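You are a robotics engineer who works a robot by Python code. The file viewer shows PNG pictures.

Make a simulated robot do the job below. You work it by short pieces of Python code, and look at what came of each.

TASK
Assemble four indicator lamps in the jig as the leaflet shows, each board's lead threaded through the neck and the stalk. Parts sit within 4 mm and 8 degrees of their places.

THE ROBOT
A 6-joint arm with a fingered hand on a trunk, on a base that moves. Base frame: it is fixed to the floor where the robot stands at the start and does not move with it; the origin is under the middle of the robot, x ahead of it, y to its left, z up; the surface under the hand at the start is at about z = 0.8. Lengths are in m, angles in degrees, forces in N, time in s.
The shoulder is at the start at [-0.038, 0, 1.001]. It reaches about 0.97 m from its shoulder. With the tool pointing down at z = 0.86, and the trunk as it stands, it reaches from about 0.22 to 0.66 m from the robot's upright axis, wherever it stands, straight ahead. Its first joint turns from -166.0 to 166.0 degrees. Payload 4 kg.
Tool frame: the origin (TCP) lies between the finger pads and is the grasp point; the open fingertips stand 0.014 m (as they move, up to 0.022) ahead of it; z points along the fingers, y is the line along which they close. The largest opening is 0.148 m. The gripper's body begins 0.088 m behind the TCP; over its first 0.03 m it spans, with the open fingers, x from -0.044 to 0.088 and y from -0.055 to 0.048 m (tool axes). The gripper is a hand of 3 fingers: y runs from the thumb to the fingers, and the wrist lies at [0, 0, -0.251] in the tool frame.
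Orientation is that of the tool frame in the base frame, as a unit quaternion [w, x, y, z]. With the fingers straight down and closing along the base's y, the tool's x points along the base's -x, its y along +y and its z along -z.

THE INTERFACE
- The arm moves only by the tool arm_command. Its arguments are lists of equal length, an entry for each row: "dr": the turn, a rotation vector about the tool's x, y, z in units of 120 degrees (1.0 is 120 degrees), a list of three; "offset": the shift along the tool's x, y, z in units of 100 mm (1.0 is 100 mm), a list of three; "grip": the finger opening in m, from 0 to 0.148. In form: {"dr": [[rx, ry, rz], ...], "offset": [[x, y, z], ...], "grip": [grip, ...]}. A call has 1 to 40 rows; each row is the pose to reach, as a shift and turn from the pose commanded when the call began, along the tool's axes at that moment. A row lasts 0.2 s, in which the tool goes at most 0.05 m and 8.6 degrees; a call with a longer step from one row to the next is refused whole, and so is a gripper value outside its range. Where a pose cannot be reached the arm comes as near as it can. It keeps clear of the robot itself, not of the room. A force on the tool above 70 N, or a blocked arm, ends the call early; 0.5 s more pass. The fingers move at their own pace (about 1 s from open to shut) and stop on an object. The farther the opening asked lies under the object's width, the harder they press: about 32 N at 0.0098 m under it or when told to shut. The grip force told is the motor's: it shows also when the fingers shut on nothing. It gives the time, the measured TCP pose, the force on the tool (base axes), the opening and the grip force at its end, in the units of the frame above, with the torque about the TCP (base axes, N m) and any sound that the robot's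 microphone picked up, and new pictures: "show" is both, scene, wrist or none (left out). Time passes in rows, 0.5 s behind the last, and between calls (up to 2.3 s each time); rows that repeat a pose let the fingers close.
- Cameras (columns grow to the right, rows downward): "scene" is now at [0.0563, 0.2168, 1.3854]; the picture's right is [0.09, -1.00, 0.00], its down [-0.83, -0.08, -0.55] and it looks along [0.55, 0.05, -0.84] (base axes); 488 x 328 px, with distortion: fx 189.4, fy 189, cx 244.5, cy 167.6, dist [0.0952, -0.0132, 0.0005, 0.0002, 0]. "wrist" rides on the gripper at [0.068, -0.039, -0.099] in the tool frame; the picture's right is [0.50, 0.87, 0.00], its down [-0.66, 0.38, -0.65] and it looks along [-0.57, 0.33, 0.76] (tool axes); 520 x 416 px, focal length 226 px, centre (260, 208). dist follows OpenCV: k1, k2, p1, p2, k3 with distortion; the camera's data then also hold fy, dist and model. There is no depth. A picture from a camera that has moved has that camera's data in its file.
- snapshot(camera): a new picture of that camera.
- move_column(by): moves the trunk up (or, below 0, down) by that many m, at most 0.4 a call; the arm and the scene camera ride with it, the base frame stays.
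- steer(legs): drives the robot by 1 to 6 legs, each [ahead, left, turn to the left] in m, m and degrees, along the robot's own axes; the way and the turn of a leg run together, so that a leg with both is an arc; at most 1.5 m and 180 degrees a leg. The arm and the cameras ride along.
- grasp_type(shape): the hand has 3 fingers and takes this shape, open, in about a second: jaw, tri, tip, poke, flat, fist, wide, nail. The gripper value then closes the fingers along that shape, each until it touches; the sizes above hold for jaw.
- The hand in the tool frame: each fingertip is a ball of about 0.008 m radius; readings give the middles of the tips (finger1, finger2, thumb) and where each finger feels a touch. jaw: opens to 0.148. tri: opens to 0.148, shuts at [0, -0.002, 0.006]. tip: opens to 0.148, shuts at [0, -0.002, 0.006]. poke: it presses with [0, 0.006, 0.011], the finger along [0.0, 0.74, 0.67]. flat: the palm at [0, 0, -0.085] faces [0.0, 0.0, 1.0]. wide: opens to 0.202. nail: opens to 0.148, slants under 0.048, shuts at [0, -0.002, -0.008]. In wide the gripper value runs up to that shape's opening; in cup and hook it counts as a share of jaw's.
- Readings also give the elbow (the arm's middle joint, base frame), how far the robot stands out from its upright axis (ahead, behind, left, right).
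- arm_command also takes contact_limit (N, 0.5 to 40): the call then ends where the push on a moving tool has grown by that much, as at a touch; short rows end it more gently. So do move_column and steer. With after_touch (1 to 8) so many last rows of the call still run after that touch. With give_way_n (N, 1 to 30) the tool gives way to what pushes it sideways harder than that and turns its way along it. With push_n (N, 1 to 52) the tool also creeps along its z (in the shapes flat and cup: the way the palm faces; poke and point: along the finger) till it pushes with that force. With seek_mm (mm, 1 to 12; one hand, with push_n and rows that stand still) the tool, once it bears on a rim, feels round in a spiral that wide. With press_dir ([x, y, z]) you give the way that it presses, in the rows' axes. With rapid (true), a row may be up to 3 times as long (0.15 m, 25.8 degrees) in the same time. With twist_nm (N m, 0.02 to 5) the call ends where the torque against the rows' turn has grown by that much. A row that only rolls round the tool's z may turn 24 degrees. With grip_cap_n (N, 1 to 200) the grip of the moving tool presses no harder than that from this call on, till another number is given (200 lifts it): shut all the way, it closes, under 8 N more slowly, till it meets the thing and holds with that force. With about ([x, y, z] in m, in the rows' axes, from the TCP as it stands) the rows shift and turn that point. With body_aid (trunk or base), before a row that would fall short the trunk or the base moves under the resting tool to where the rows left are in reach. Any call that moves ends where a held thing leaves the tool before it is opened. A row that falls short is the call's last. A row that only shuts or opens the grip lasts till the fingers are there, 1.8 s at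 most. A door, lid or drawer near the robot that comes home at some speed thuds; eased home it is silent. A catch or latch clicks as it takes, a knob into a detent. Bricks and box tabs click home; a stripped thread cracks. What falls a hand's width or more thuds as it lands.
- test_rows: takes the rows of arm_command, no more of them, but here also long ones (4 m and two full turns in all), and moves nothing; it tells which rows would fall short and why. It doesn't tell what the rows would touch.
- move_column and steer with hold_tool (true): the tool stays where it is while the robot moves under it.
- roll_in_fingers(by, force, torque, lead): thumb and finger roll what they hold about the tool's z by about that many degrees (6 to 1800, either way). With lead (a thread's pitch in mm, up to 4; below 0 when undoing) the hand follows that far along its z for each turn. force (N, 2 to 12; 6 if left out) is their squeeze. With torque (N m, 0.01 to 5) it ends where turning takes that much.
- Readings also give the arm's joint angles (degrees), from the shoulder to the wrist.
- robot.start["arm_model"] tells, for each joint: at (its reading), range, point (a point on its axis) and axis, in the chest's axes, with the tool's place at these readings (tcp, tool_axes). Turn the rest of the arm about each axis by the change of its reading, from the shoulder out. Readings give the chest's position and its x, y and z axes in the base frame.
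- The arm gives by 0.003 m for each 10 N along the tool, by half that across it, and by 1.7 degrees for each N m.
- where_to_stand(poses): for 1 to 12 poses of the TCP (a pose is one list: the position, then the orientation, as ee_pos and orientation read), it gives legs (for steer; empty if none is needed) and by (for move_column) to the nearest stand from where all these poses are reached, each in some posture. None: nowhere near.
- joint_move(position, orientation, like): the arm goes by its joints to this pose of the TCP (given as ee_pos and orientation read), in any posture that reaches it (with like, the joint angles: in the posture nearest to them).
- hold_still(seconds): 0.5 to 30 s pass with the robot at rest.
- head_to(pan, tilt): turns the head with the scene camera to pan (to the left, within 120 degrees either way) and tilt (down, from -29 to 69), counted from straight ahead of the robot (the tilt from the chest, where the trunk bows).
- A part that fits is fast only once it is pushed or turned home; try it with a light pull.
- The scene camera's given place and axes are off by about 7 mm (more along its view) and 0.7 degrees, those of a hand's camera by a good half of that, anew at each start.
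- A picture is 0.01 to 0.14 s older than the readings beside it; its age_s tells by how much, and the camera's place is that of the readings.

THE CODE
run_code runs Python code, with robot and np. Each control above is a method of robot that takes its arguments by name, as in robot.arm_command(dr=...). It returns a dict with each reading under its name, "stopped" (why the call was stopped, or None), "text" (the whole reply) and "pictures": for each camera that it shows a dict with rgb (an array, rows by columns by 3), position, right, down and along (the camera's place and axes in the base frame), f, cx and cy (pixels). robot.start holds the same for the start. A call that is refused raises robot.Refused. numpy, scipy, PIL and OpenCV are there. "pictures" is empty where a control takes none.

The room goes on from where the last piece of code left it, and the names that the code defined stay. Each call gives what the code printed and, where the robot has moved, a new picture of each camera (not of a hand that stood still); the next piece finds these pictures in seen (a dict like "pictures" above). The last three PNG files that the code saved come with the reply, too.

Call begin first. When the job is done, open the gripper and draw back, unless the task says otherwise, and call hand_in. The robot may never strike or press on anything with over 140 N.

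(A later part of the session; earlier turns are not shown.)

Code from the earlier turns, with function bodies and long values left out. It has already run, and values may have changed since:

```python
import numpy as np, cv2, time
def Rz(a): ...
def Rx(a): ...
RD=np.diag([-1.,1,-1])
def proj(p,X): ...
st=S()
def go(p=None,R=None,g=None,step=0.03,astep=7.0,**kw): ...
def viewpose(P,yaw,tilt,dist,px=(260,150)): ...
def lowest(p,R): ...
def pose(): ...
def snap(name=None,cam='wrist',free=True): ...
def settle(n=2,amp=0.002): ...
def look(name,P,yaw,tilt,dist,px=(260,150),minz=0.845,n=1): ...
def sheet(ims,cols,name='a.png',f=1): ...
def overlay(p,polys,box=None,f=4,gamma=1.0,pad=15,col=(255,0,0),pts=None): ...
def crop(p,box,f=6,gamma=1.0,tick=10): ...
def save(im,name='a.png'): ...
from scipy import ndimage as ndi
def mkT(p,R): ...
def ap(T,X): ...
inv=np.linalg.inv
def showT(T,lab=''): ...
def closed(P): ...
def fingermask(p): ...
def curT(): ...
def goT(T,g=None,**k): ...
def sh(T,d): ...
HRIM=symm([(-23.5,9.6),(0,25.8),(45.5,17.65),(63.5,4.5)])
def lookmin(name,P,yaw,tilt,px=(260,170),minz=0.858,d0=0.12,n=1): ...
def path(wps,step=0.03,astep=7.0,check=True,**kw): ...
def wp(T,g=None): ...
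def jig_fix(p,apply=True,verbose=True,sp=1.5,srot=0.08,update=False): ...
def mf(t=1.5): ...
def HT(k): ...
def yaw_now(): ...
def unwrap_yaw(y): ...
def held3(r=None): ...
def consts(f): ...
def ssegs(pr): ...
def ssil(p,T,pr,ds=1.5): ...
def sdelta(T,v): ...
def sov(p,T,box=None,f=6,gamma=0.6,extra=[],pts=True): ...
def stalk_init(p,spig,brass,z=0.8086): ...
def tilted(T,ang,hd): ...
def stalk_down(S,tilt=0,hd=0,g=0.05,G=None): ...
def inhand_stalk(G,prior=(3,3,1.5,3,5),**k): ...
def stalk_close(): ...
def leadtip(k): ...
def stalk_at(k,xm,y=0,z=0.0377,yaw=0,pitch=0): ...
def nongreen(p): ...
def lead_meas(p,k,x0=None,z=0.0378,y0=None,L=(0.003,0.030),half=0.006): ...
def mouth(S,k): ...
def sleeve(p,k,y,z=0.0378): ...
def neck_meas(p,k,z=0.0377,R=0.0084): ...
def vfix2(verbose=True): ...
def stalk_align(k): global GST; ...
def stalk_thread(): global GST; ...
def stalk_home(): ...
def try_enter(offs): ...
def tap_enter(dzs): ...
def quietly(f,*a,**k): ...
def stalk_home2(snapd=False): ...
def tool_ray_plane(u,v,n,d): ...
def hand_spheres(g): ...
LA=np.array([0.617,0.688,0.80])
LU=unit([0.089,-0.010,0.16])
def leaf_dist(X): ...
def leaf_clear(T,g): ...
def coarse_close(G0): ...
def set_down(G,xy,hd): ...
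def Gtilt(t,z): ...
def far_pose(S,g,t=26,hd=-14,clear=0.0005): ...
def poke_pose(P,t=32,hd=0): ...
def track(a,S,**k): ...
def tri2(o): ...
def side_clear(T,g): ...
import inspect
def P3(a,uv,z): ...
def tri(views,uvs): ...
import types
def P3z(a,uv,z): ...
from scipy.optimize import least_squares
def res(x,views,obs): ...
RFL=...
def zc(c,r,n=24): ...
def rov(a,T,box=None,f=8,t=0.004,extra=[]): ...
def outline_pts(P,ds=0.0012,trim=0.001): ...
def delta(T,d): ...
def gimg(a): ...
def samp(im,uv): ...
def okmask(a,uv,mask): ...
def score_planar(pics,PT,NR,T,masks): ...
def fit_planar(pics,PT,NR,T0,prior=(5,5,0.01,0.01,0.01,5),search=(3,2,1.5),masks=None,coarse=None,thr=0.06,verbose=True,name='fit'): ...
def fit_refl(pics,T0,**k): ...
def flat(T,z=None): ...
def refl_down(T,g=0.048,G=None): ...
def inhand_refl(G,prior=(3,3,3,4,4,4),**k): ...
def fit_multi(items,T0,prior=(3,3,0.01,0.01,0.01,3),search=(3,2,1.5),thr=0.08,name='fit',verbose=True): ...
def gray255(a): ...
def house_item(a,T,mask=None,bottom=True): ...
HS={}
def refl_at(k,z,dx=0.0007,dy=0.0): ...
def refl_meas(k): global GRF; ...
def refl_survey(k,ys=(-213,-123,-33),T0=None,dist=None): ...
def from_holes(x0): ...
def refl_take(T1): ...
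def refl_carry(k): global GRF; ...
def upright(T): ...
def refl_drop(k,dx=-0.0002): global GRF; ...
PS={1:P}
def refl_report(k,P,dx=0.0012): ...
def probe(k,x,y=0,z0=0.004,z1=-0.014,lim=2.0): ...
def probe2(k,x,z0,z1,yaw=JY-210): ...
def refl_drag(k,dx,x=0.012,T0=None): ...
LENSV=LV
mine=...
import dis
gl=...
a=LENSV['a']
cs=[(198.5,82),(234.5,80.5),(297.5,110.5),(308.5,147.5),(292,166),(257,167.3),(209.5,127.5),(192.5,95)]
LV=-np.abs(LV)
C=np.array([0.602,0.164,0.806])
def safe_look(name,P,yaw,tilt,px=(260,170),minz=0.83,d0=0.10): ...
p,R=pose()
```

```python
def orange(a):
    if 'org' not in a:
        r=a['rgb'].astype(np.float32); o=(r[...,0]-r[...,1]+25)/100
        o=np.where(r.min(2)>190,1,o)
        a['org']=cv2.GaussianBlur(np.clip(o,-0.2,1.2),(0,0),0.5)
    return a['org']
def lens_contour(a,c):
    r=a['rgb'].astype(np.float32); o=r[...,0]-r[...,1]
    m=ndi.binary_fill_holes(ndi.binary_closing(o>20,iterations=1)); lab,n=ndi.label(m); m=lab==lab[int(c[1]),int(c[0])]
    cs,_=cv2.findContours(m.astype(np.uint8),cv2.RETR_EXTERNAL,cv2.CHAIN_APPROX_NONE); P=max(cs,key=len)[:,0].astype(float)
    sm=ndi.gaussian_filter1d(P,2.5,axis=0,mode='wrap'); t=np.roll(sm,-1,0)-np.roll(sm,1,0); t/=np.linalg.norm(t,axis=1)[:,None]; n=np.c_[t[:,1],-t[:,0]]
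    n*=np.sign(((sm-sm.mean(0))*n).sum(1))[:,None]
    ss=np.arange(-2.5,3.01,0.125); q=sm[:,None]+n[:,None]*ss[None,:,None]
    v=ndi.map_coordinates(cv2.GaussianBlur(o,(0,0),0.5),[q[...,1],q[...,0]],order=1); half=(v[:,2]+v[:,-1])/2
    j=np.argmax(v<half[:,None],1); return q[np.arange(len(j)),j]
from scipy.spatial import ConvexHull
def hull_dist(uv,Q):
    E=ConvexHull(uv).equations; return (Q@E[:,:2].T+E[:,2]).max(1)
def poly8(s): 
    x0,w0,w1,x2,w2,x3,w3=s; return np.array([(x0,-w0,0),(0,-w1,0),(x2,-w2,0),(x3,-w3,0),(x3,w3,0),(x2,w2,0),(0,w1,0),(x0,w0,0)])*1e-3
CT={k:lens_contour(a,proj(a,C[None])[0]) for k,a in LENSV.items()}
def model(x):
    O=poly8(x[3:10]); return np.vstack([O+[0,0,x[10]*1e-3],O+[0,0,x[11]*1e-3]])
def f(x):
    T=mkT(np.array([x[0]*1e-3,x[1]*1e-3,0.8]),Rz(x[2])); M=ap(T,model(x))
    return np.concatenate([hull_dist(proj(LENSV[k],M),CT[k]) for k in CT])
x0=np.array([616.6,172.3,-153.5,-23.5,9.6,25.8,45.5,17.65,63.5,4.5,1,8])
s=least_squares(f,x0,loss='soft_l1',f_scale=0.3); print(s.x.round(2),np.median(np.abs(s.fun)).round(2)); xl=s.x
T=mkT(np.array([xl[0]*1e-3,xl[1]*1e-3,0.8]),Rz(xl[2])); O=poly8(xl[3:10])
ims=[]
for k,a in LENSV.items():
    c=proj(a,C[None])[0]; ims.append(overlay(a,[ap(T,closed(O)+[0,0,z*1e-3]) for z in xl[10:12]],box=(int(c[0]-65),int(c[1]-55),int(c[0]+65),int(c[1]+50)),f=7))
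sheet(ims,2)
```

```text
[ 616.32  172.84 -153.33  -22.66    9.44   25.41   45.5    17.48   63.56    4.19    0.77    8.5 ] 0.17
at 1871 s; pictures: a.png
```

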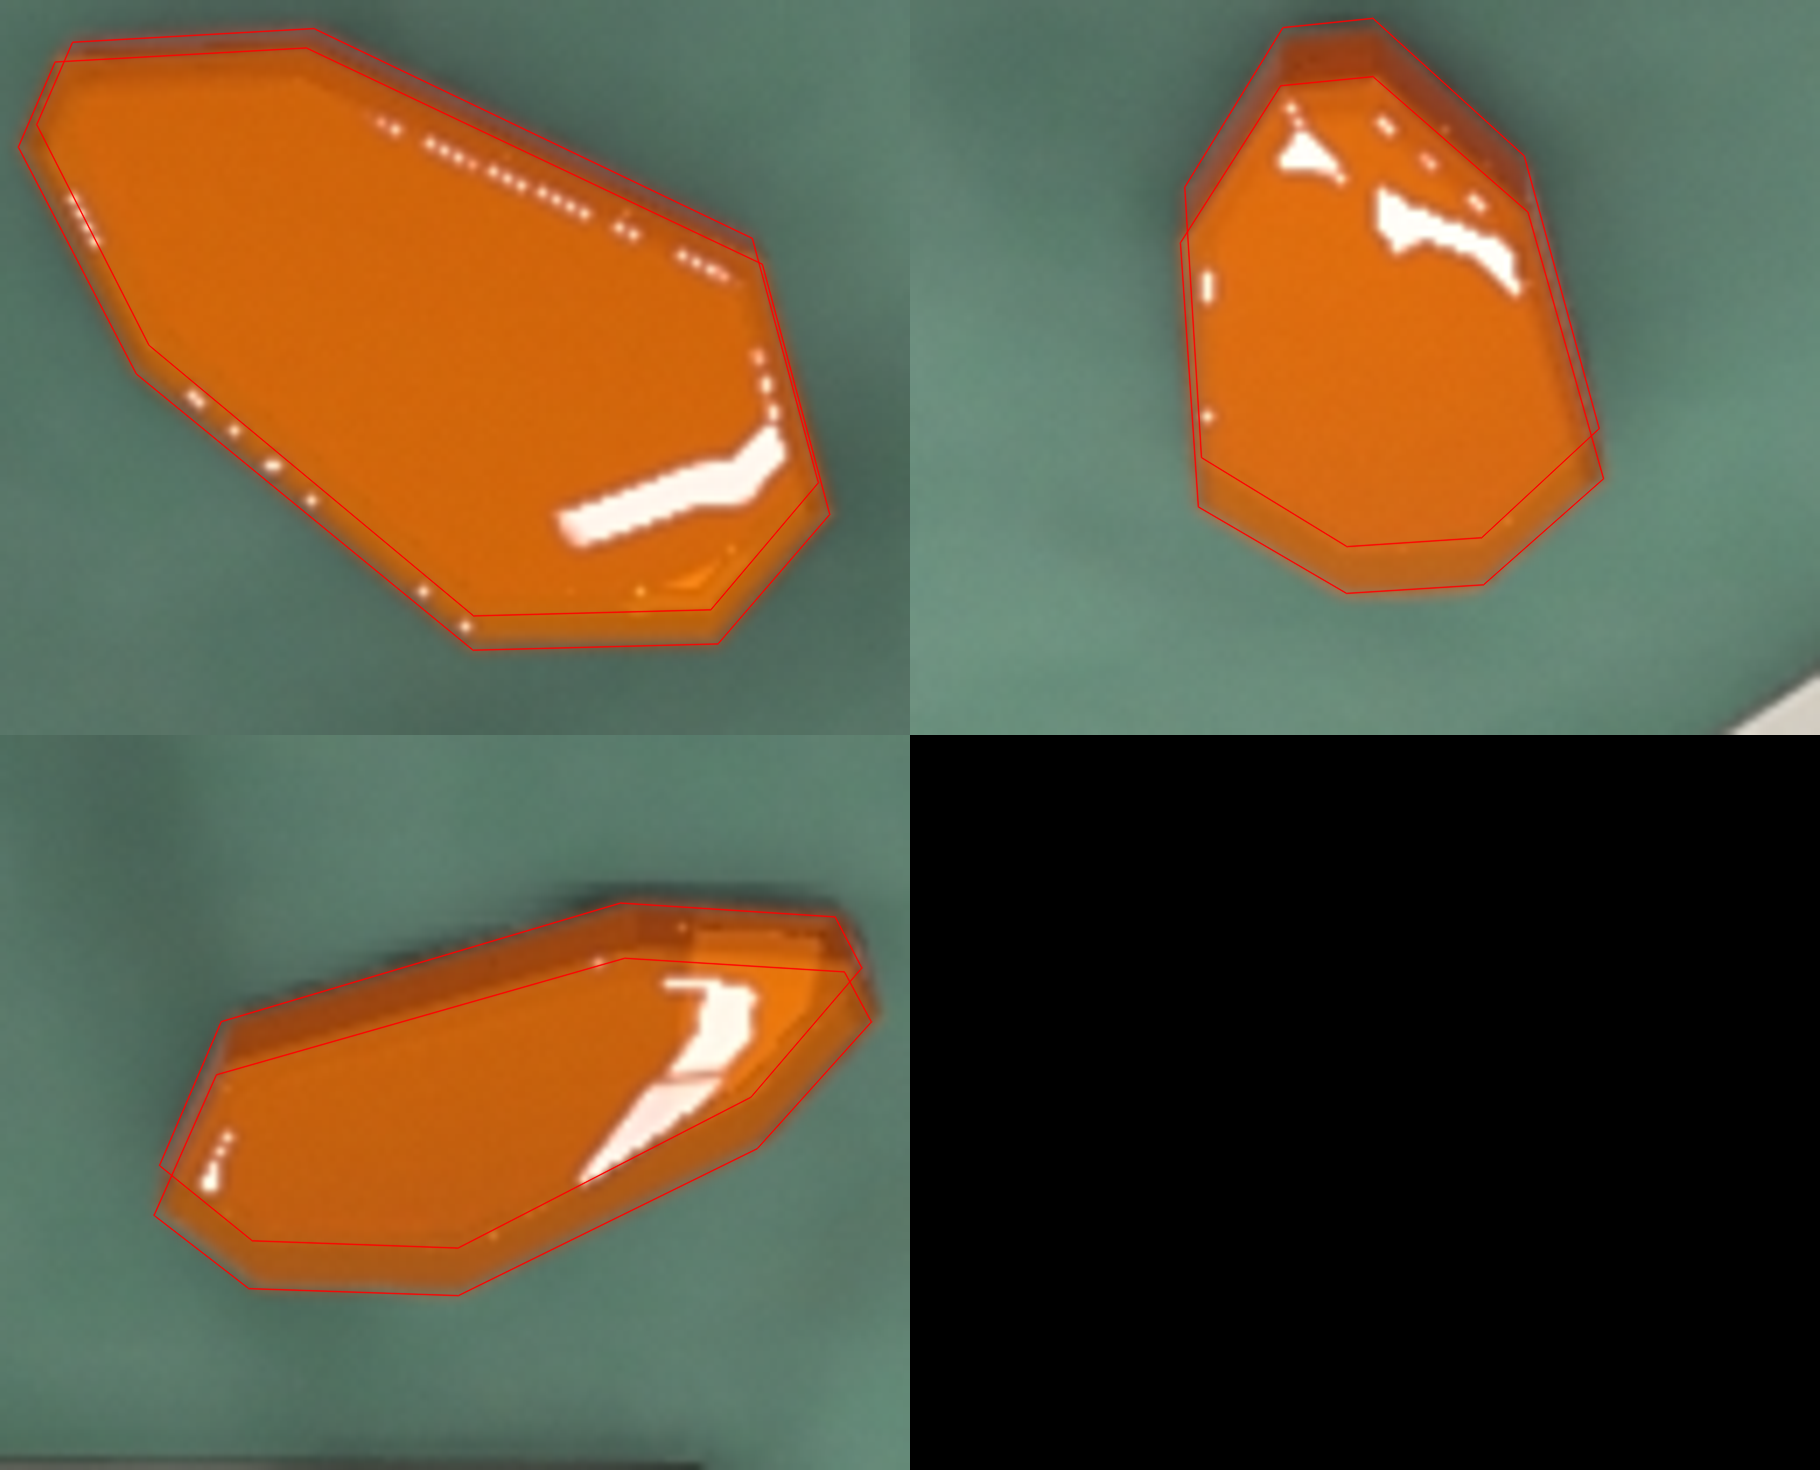

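```python
LO=poly8([-22.9,9.45,25.5,45.5,17.5,63.5,4.3]); LH=0.0078
LM=np.vstack([LO+[0,0,0.0003],LO+[0,0,LH+0.0003]])
def rob(r,c=0.4): return np.sign(r)*c*np.sqrt(np.log1p((r/c)**2))
def lens_pts(a,T):
    c=proj(a,ap(T,[[0.018,0,0.008]]))[0]; Q=lens_contour(a,c)
    fm=ndi.binary_dilation(fingermask(a),iterations=1); ok=okmask(a,Q,fm)
    return Q[ok]
def fit_lens(pics,T0,prior=(20,20,0.01,0.01,0.01,30),verbose=True,Qs=None):
    Qs=Qs or [lens_pts(a,T0) for a in pics]; prior=np.array(prior,float); d=np.zeros(6)
    for c in (3,0.4):
        def f(x):
            M=ap(delta(T0,x),LM); return np.concatenate([rob(hull_dist(proj(a,M),Q),c) for a,Q in zip(pics,Qs)]+[x/prior*0.8])
        s=least_squares(f,d,x_scale=np.minimum(prior,1)); d=s.x
    if verbose:
        J=s.jac; sd=np.sqrt(np.diag(np.linalg.inv(J.T@J)))*0.5
        print('lens',d.round(2),'n',[len(q) for q in Qs],'med',np.median(np.abs(s.fun[:-6])).round(2),'p90',np.percentile(np.abs(s.fun[:-6]),90).round(2),'sd',sd.round(2))
    return delta(T0,d)
def lov(a,T,box=None,f=5,extra=[]): return overlay(a,[ap(T,closed(LO)),ap(T,closed(LO)+[0,0,LH])]+list(extra),box=box,f=f)
GL=mkT(np.array([0.0032,0,0.0152]),Rz(-30)@Rx(180))
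LT={'B':mkT(np.array([0.6163,0.1728,0.8]),Rz(-153.3))}
for dz in (0,0.03,0.06): print(leaf_clear(sh(LT['B']@GL,(0,0,dz)),0.068))
def lens_down(T,g=0.068):
    goT(sh(T@GL,(0,0,0.055)),g,quiet=True); goT(sh(T@GL,(0,0,0.022)),g,step=0.012,quiet=True); snap(); settle(1); a=snap()
    T1=fit_lens([a],T); showT(T1,'lens')
    if np.linalg.norm(T1[:3,3]-T[:3,3])>0.008: save(lov(a,T1,box=(130,20,400,280),f=4)); raise RuntimeError('moved')
    goT(sh(T1@GL,(0,0,0.005)),g,step=0.004,contact_limit=2.5,quiet=True); a=snap(); T1=fit_lens([a],T1)
    r=goT(sh(T1@GL,(0,0,-0.002)),g,step=0.0012,contact_limit=2,quiet=True)
    p,R=pose(); go(p+[0,0,0.0007],R,g,quiet=True)
    a=snap(); T2=fit_lens([a],T1,prior=(5,5,1,0.01,0.01,5)); showT(inv(T2)@curT(),'tool in lens')
    return a,T2
p,R=pose(); go(p+[-0.01,0,0.03],Rz(20)@RD,0.1,quiet=True)
a,T2=lens_down(LT['B']); save(lov(a,T2,box=(130,20,400,290),f=4))
```

```text
(np.float64(29.4), array([   0.,    0., -110.,   55.]))
(np.float64(32.3), array([   0.,    0., -110.,   55.]))
(np.float64(37.4), array([   0.,    0., -110.,   55.]))
lens [-0.06 -0.21  0.   -0.   -0.   -0.33] n [340] med 0.19 p90 0.32 sd [0.04 0.04 0.01 0.01 0.01 0.07]
lens pos [616.3 173.  800. ] ypr [-153.63   -0.     -0.  ]
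lens [-0.28 -0.27  0.   -0.   -0.   -0.04] n [366] med 0.15 p90 0.31 sd [0.03 0.04 0.01 0.01 0.01 0.06]
t 1879.0 est [0.6145 0.1734 0.815 ] ee [0.6145, 0.1734, 0.815] F [0.1, 0.1, 0.8] w 0.0685 gf 0.0 stop: stopped in row 6: the force on the tool changed by as much as was asked; the commanded pose now lies on the row's line, as far along as the tool got
   > touch: [-, [-0.0367, 0.0203, 0.0149], -]
   > stopped in row 6: the force on the tool changed by as much as was asked; the commanded pose now lies on the row's line, as far along as the tool got
lens [ 0.17 -0.13 -0.17 -0.   -0.   -0.03] n [380] med 0.12 p90 0.27 sd [0.03 0.03 0.06 0.01 0.01 0.05]
tool in lens pos [ 2.3 -0.5 15.3] ypr [-29.89  -0.15 179.85]
at 1879 s; pictures: scene, wrist, a.png
```

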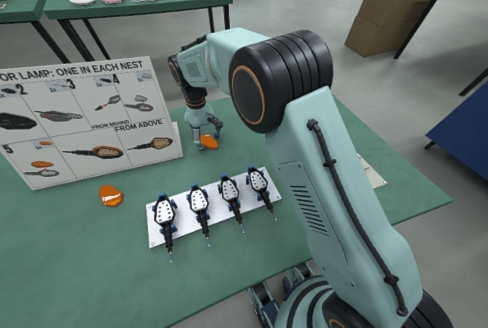

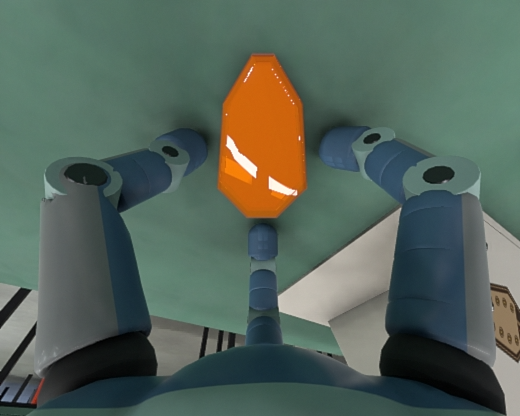

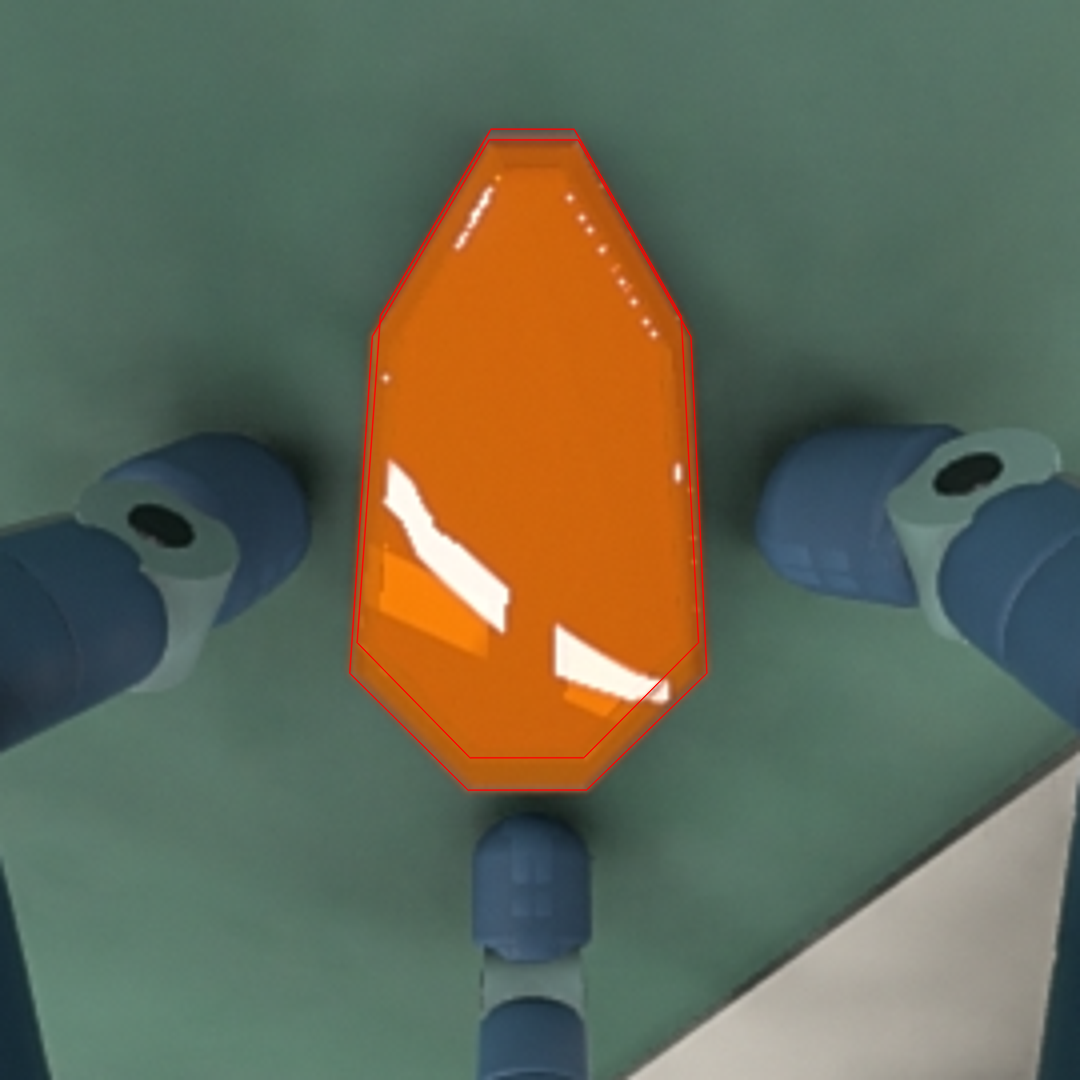

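```python
def inhand_lens(G,prior=(4,4,3,4,4,5)):
    a=snap(); T=fit_lens([a],curT()@inv(G),prior=prior); G=inv(T)@curT(); showT(G,'   tool in lens'); return a,T,G
G=inv(T2)@curT()
go(g=0.058,quiet=True)
r=go(g=0,grip_cap_n=8); 
if not held3(): r=go(g=0,grip_cap_n=8)
print(r['fingertips']); a,T3,G=inhand_lens(G)
if held3():
    p,R=pose(); r=go(p+[0,0,0.008],R,0,step=0.003); a,T3,G=inhand_lens(G); p,R=pose()
    path([(p+[0.005,-0.004,0.002],R,0),(p+[-0.008,-0.004,0.0],R,0),(p+[0.005,-0.004,0.002],R,0),(p+[-0.008,-0.004,0.0],R,0),(p,R,0)],step=0.008,quiet=True)
    st.r=robot.hold_still(seconds=2); print(st.r.get('touch'),st.r['width']); a,T3,G=inhand_lens(G)
save(lov(a,T3,box=(130,20,400,290),f=4))
```

```text
t 1881.4 est [0.6139 0.1729 0.8152] ee [0.6144, 0.1734, 0.815] F [-0.6, 0.1, -0.5] w 0.0511 gf 8.0 stop: None
   > mean force: [-0.12, 0.12, -0.03]
   > touch: [[0.0249, 0.0132, 0.006], [-0.0222, 0.0129, 0.0049], [0.0021, -0.0265, 0.0062]]
[[0.0296, 0.0168, 0.0052], [-0.0279, 0.0151, 0.0051], [0.0002, -0.0326, 0.0056]]
lens [-0.05 -1.41  0.35 -0.32 -0.78  0.72] n [294] med 0.11 p90 0.36 sd [0.04 0.04 0.09 0.29 0.33 0.06]
   tool in lens pos [ 2.6  0.8 15. ] ypr [-30.61   0.68 179.73]
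t 1882.5 est [0.6145 0.1727 0.8233] ee [0.6154, 0.1724, 0.8234] F [0.8, -0.2, -0.2] w 0.051 gf 7.5 stop: None
   > touch: [[0.0247, 0.0129, 0.0063], [-0.0215, 0.0123, 0.0052], [0.0021, -0.0269, 0.005]]
lens [ 0.15 -0.06  0.29  0.    0.16  0.07] n [295] med 0.11 p90 0.38 sd [0.04 0.04 0.09 0.29 0.32 0.06]
   tool in lens pos [ 2.4  0.8 14.7] ypr [-30.67   0.54 179.8 ]
[[0.0254, 0.0129, 0.0061], [-0.0213, 0.0124, 0.0049], [0.0021, -0.0268, 0.0051]] 0.051
lens [ 0.03  0.01 -0.03  0.13  0.09  0.01] n [295] med 0.1 p90 0.37 sd [0.04 0.04 0.08 0.29 0.33 0.06]
   tool in lens pos [ 2.3  0.9 14.7] ypr [-30.68   0.39 179.74]
at 1887 s; pictures: scene, wrist, a.png
```

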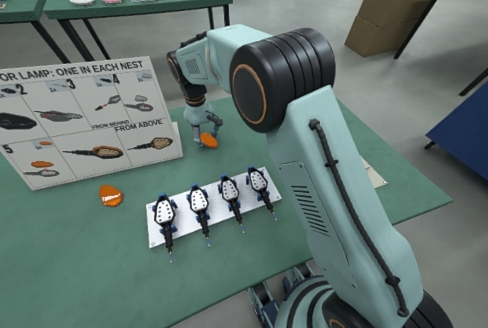

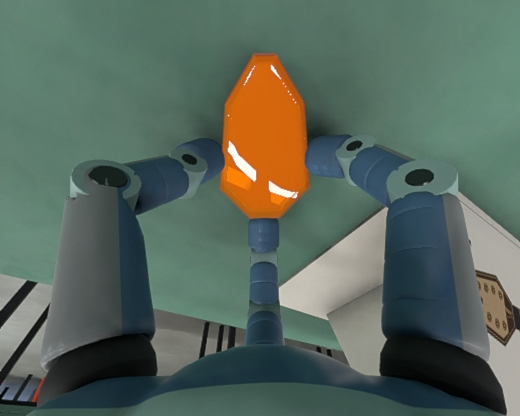

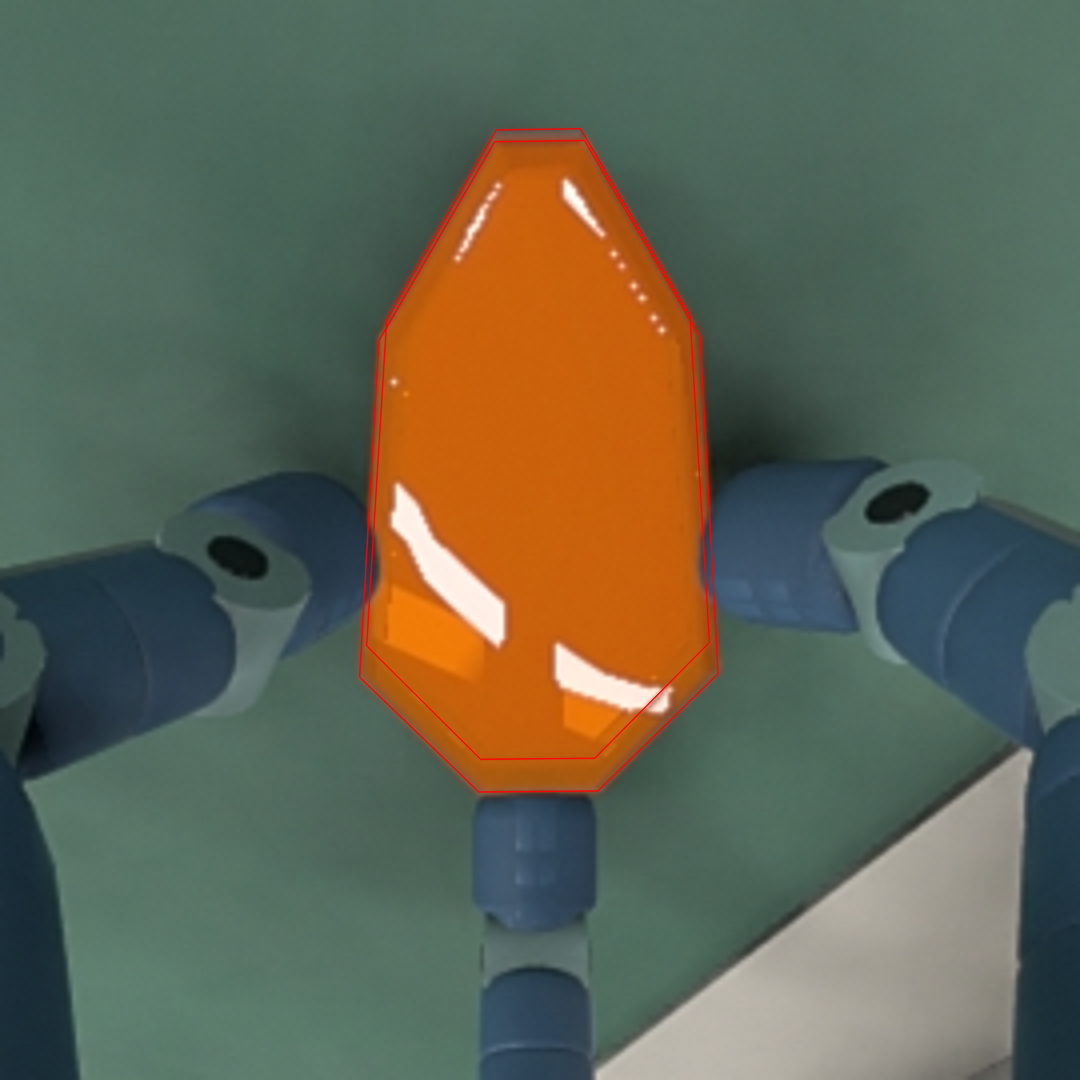

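```python
GLF=G
def turn_low(p1,y1=-213,z=0.83):
    p,R=pose(); y0=unwrap_yaw(yaw_now()); p1=np.r_[p1,z]
    path([(np.r_[p[:2],z],R,0),(p1,R,0)],step=0.015,quiet=True)
    n=int(np.ceil(abs(y1-y0)/110))
    for i in range(n): path([(p1,Rz(y0+(y1-y0)*(i+1)/n)@RD,0)],astep=7,quiet=True)
turn_low([0.53,0.08]); a,T3,GLF=inhand_lens(GLF); assert held3()
p,R=pose(); Pm=np.ravel(ap(HT(1),[-0.012,0.045,0.05]))
path([(np.r_[p[0]-0.02,p[1],0.895],R,0),(Pm,R,0)],step=0.018,quiet=True); snap(); settle(1); a=snap(); jig_fix(a)
ex=[]
for k in (1,2):
    T4=fit_refl([a],refl_at(k,-0.001,0.0015),prior=(3,3,3,4,4,4),coarse=(2,2,2)); showT(inv(HT(k))@T4,'refl %d'%k); ex.append(ap(T4,closed(RFL)))
save(overlay(a,ex,box=(110,0,410,230),f=5))
```

```text
lens [-0.06  0.19 -0.35 -0.03 -0.62 -0.45] n [294] med 0.11 p90 0.37 sd [0.04 0.04 0.09 0.29 0.31 0.06]
   tool in lens pos [ 2.5  0.7 15. ] ypr [-30.24   0.94 179.45]
jig_fix [ 0.81 -0.48  0.77  0.16 -0.09 -0.15] n 161 med 0.18 sd [0.37 0.41 0.34]
refl [ 0.34  1.43  0.94  0.56 -1.89  0.52] n [161] med 0.27 sd [0.1  0.12 0.31 0.54 0.71 0.23]
refl 1 pos [ 1.8  0.9 -0.1] ypr [ 0.46 -1.89  0.56]
refl [-0.57 -0.24  1.03  0.06  0.41 -1.02] n [211] med 0.27 sd [0.09 0.11 0.31 0.52 0.54 0.18]
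refl 2 pos [ 1.2 -0.5  0. ] ypr [-1.77  0.41  0.06]
at 1901 s; pictures: scene, wrist, a.png
```

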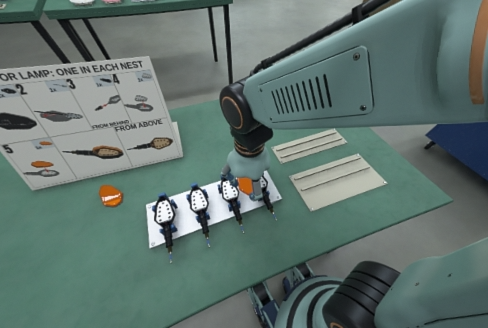

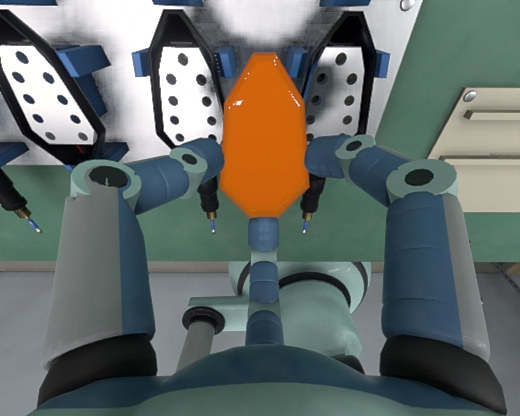

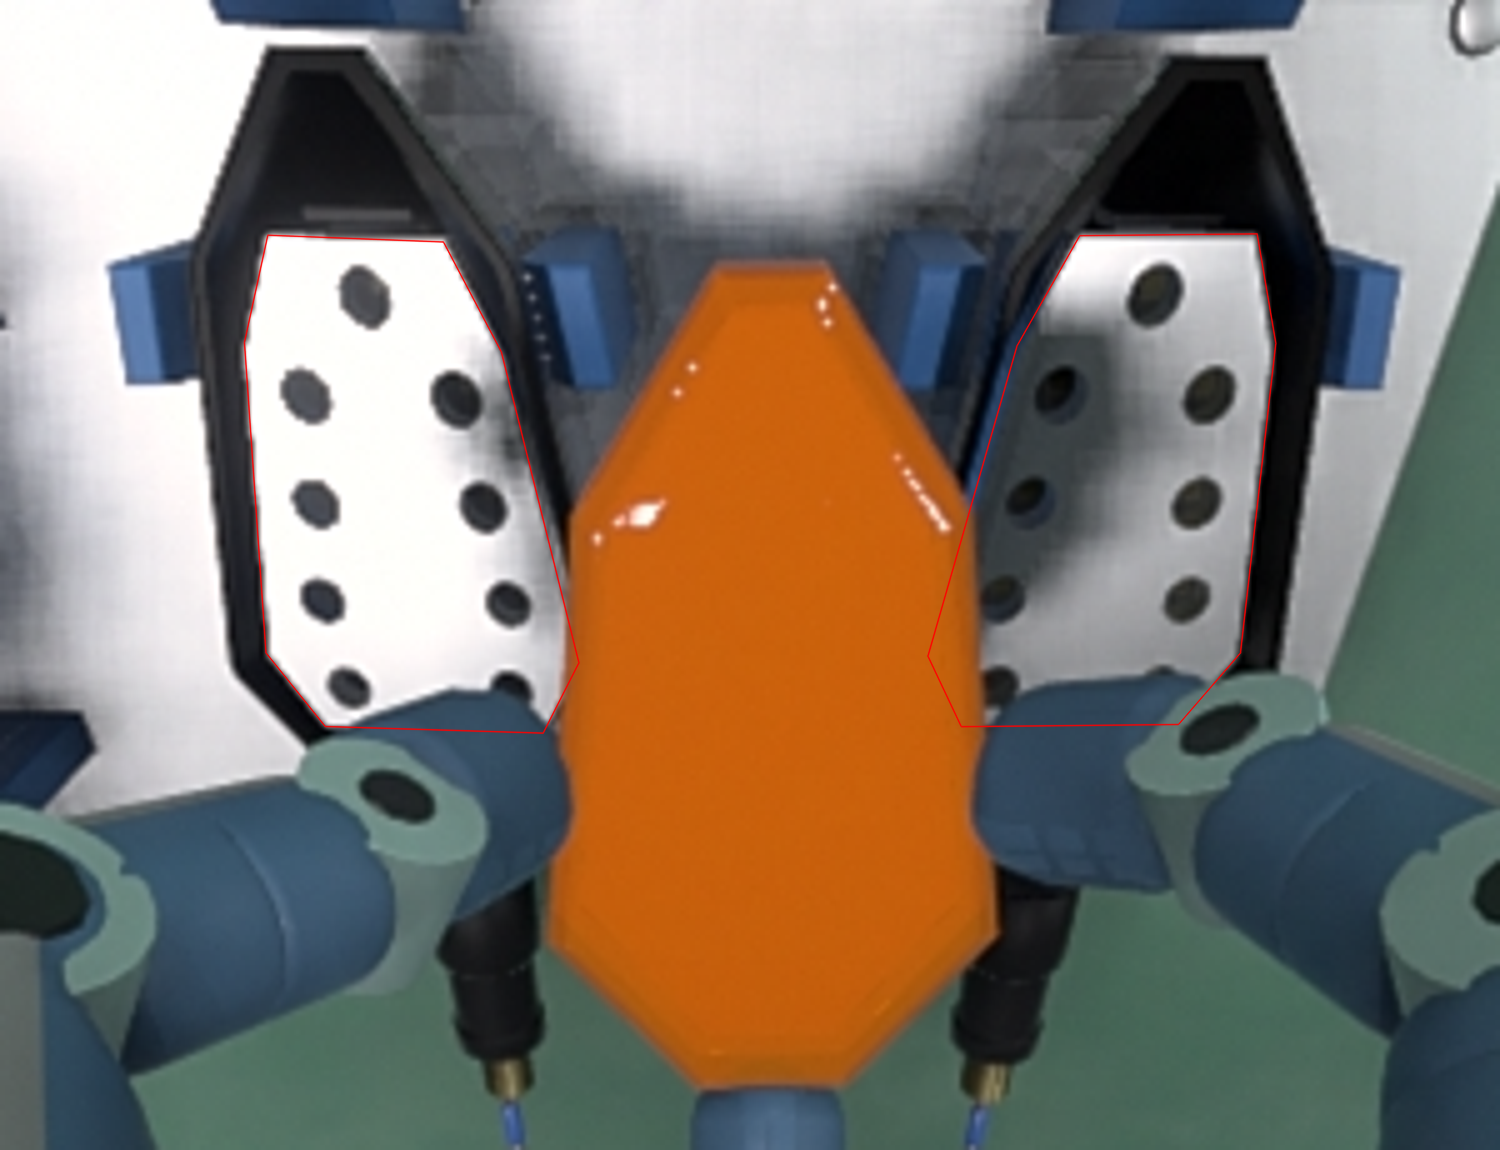

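```python
def omask(a):
    r=a['rgb'].astype(np.float32); return ndi.binary_dilation(ndi.binary_fill_holes((r[...,0]-r[...,1])>30),iterations=3)
def house_fit(k,pics,name='house'):
    return fit_multi([house_item(a,HT(k),mask=fingermask(a)|omask(a),bottom=False) for a in pics],HT(k),prior=(3,3,1,0.01,0.01,2),name=name+str(k))
for k in (1,2):
    house_fit(k,[a]); house_fit(k,PS[k],'earlier')
for k in (3,4): house_fit(k,PS[k],'earlier')
Pm=np.ravel(ap(HT(2),[-0.035,0.0,0.045])); p,R=pose(); go(Pm,R,0,step=0.015,quiet=True); snap(); settle(1); a2=snap(); jig_fix(a2); H=house_fit(2,[a2])
Pm=np.ravel(ap(HT(2),[-0.012,0.045,0.05])); go(Pm,R,0,step=0.015,quiet=True); snap(); settle(1); a3=snap(); jig_fix(a3); H=house_fit(2,[a3]); house_fit(3,[a3]); H=house_fit(2,[a,a3])
save(overlay(a3,[ap(H,closed(HRIM))],box=(110,0,410,230),f=4))
```

```text
house1 [-1.29 -0.23  0.04 -0.   -0.   -0.48] n [62] med 0.15 sd [0.05 0.35 0.82 0.01 0.01 0.15]
earlier1 [-0.85 -0.45  0.01 -0.    0.   -0.68] n [116, 76, 128] med 0.24 sd [0.05 0.03 0.06 0.01 0.01 0.07]
house2 [-0.63 -0.39  1.11  0.    0.   -1.15] n [76] med 0.14 sd [0.05 0.19 0.34 0.01 0.01 0.14]
earlier2 [-0.09 -0.26  0.54  0.    0.   -0.87] n [119, 75, 128] med 0.24 sd [0.04 0.02 0.07 0.01 0.01 0.07]
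earlier3 [-1.15 -0.22  0.43  0.    0.   -1.17] n [119, 74] med 0.13 sd [0.07 0.04 0.08 0.01 0.01 0.1 ]
earlier4 [-0.03 -0.32  0.77  0.   -0.   -0.64] n [117, 75] med 0.15 sd [0.08 0.04 0.08 0.01 0.01 0.1 ]
jig_fix [ 0.61 -0.36  0.42 -0.   -0.18 -0.18] n 182 med 0.24 sd [0.33 0.17 0.3 ]
house2 [-0.38 -0.21 -0.03  0.   -0.   -1.16] n [58] med 0.15 sd [0.65 0.07 0.85 0.01 0.01 0.19]
jig_fix [ 0.21 -0.12  1.67 -0.02 -0.18 -0.19] n 112 med 0.21 sd [0.43 0.22 0.3 ]
house2 [-0.69 -0.56 -0.28 -0.   -0.   -1.04] n [63] med 0.14 sd [0.06 0.34 0.75 0.01 0.01 0.16]
house3 [-0.84 -0.49  1.27  0.   -0.   -1.1 ] n [79] med 0.24 sd [0.09 0.21 0.4  0.01 0.01 0.15]
house2 [-0.68 -0.16  0.62  0.    0.   -1.15] n [77, 63] med 0.14 sd [0.04 0.05 0.07 0.01 0.01 0.09]
at 1905 s; pictures: scene, wrist, a.png
```

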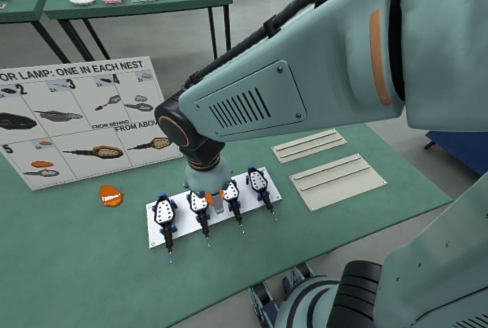

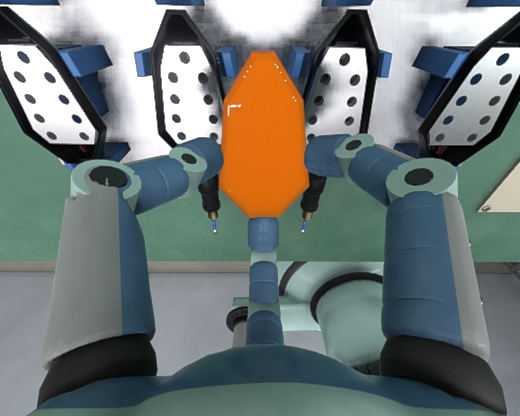

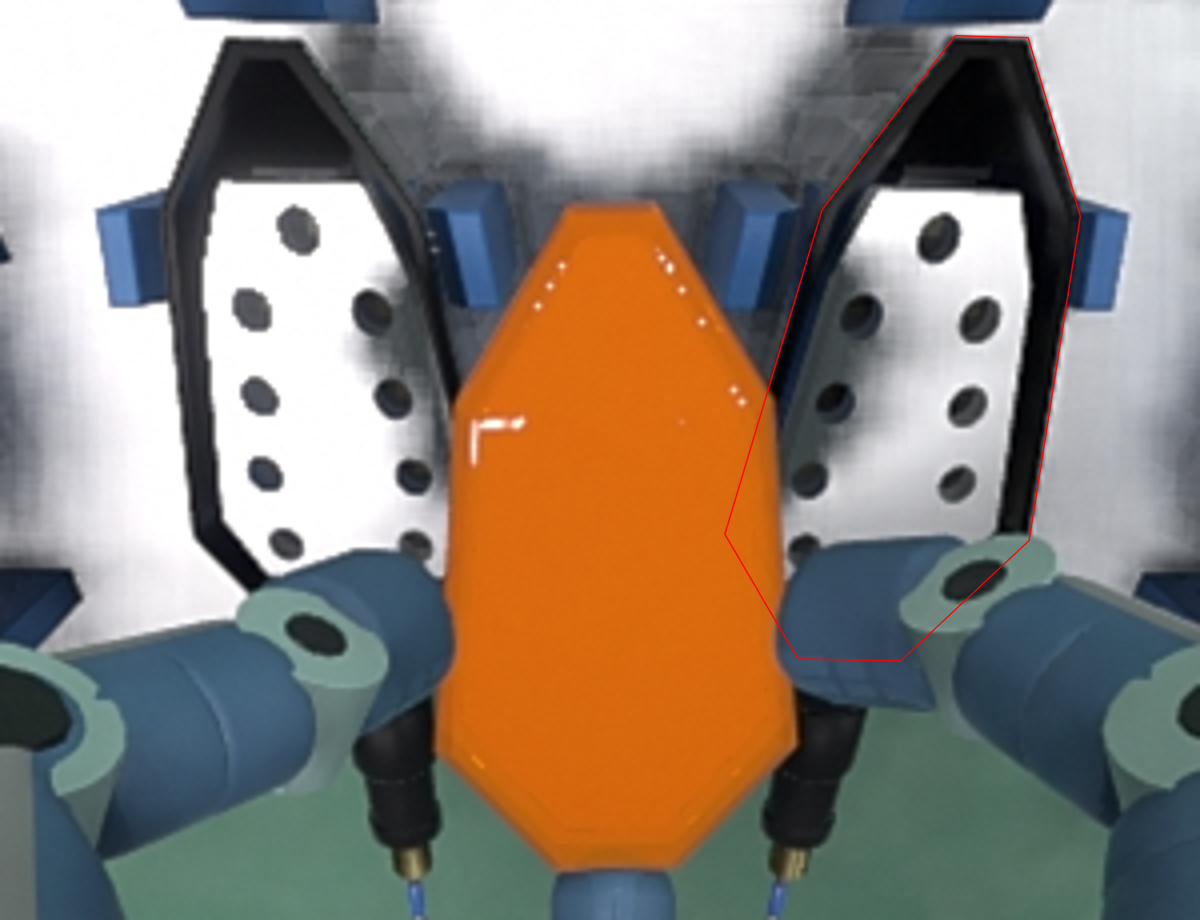

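```python
for k,(x,y,w) in {1:(-1.1,-0.35,-0.6),2:(-0.6,-0.25,-1.0),3:(-1.0,-0.25,-1.1),4:(-0.3,-0.3,-0.65)}.items():
    HS[k]=HT(k)@mkT(np.array([x,y,0])*1e-3,Rz(w))
def lens_at(k,z,dx=0,dy=0): return HS[k]@mkT(np.array([dx,dy,z]),np.eye(3))
def lens_meas(k,refit=True):
    global GLF
    a=vfix2(False); T3=curT()@inv(GLF)
    if refit: T3=fit_lens([a],T3,prior=(2,2,1,1,1,2),verbose=False); GLF=inv(T3)@curT()
    E=inv(HS[k])@T3; showT(E,'lens in housing'); return a,T3,E
def lens_hover(k):
    global GLF
    st.frozen=False
    path([wp(lens_at(k,0.030)@GLF,0),wp(lens_at(k,0.016)@GLF,0)],step=0.012,quiet=True); snap(); settle(1)
    a,T3,GLF=inhand_lens(GLF); assert held3(); a=vfix2()
    goT(lens_at(k,0.008)@GLF,0,step=0.003,contact_limit=2.5,quiet=True); a,T3,E=lens_meas(k)
    goT(lens_at(k,0.004)@GLF,0,step=0.002,contact_limit=2.5,quiet=True); a,T3,E=lens_meas(k)
    return a,T3,E
a,T3,E=lens_hover(2); save(lov(a,T3,box=(150,10,380,290),f=5,extra=[ap(HS[2],closed(HRIM))]))
```

```text
lens [ 0.51  0.41 -0.29  0.7   2.06  0.14] n [241] med 0.09 p90 0.33 sd [0.05 0.04 0.08 0.29 0.4  0.06]
   tool in lens pos [ 1.5  0.5 15.4] ypr [-30.36  -1.19 179.89]
jig_fix [ 0.29 -0.19  1.6   0.   -0.01  0.02] n 371 med 0.3 sd [0.05 0.08 0.17]
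lens in housing pos [-0.  -0.3  7.4] ypr [ 0.45 -0.14  0.17]
lens in housing pos [0.3 0.  4.2] ypr [ 0.42 -0.46 -0.01]
at 1909 s; pictures: scene, wrist, a.png
```

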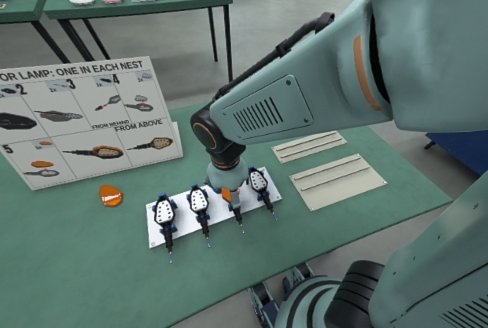

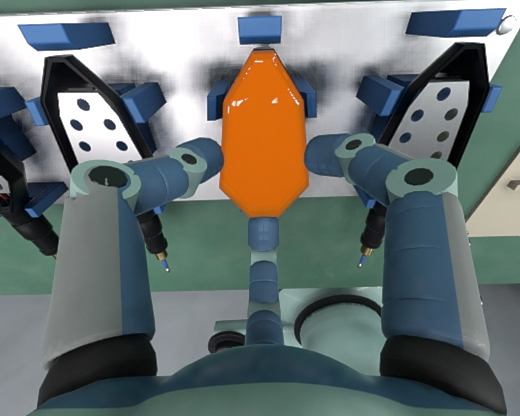

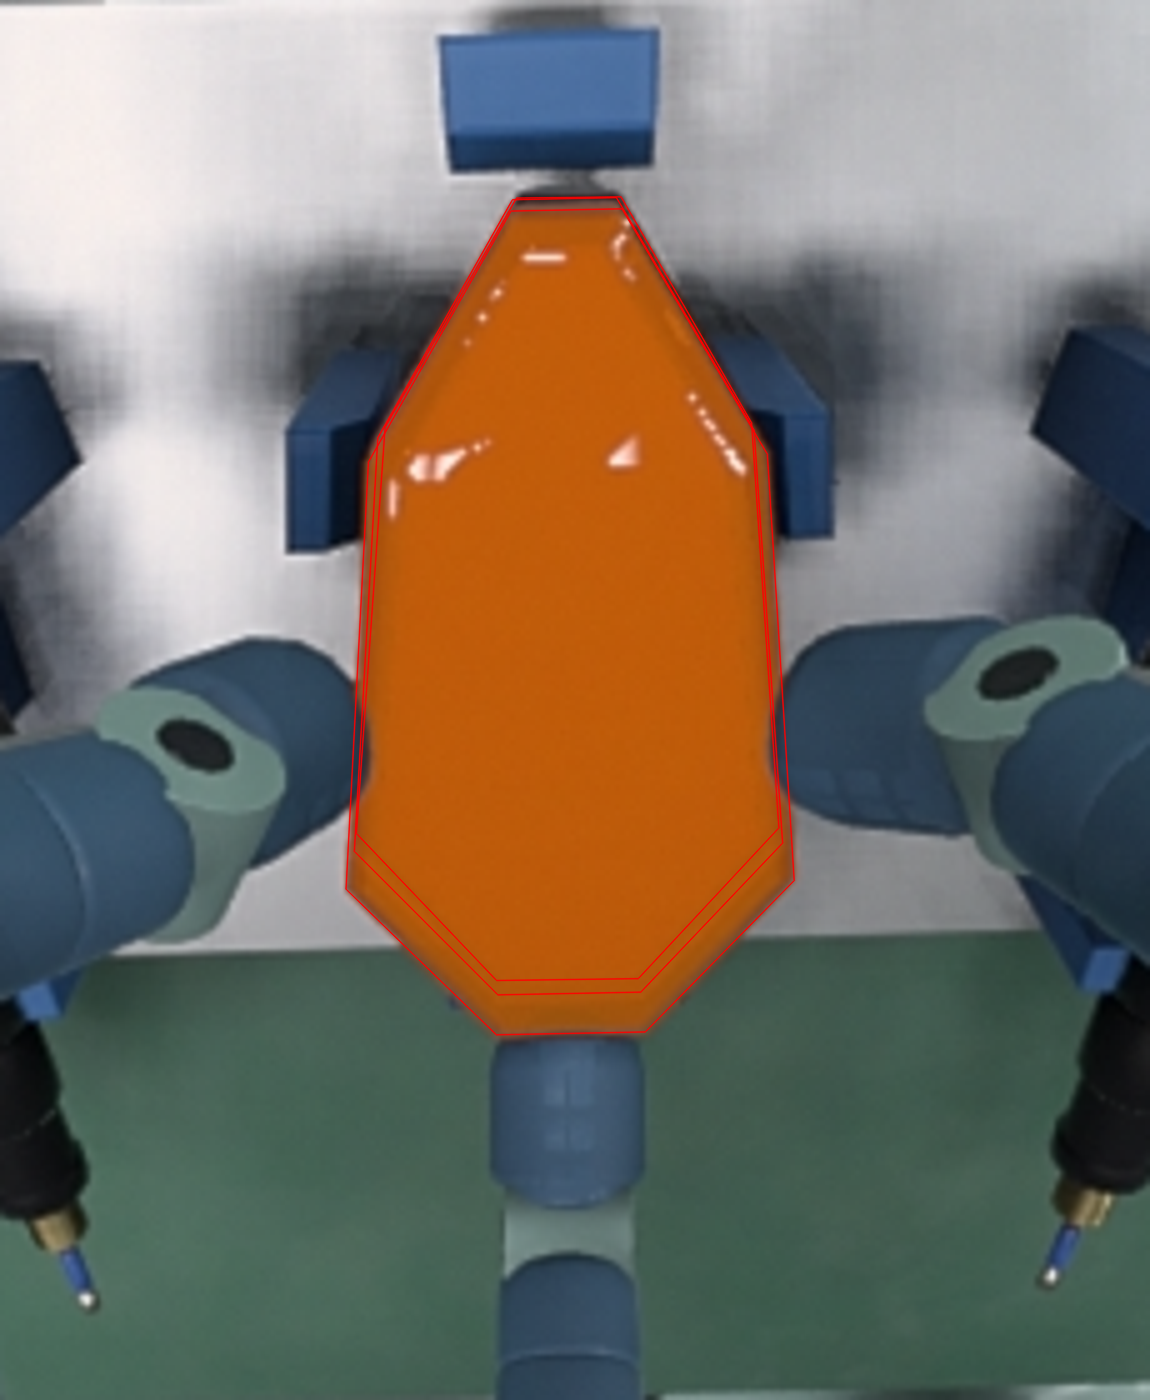

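```python
def heard(r): return [l for l in r['text'].split('\n') if 'heard' in l]
r=goT(upright(lens_at(2,-0.003)@GLF),0,step=0.0008,contact_limit=4); print(heard(r)); mf(1.0); a,T3,E=lens_meas(2); showT(inv(HS[2])@curT(),'tool')
save(lov(a,T3,box=(150,10,380,290),f=5,extra=[ap(HS[2],closed(HRIM))]))
```

```text
t 1911.6 est [0.3393 0.1789 0.8628] ee [0.3393, 0.1789, 0.8629] F [-0.8, 0.4, 1.3] w 0.0506 gf 8.3 stop: stopped in row 9: the force on the tool changed by as much as was asked; the commanded pose now lies on the row's line, as far along as the tool got
   > touch: [[0.0248, 0.0125, 0.0063], [-0.0226, 0.0126, 0.0071], [0.0025, -0.0269, 0.0059]]
   > stopped in row 9: the force on the tool changed by as much as was asked; the commanded pose now lies on the row's line, as far along as the tool got
[]
   mean F (nest axes) [-0.13  0.31  1.03] w 0.0506 touch [[0.0248, 0.0118, 0.0066], [-0.0221, 0.0128, 0.0069], [0.0014, -0.0269, 0.0067]]
lens in housing pos [-0.3  0.1  1. ] ypr [-0.23 -0.45  0.04]
tool pos [ 1.2  0.7 16.4] ypr [-30.98  -0.3  179.9 ]
at 1913 s; pictures: scene, wrist, a.png
```

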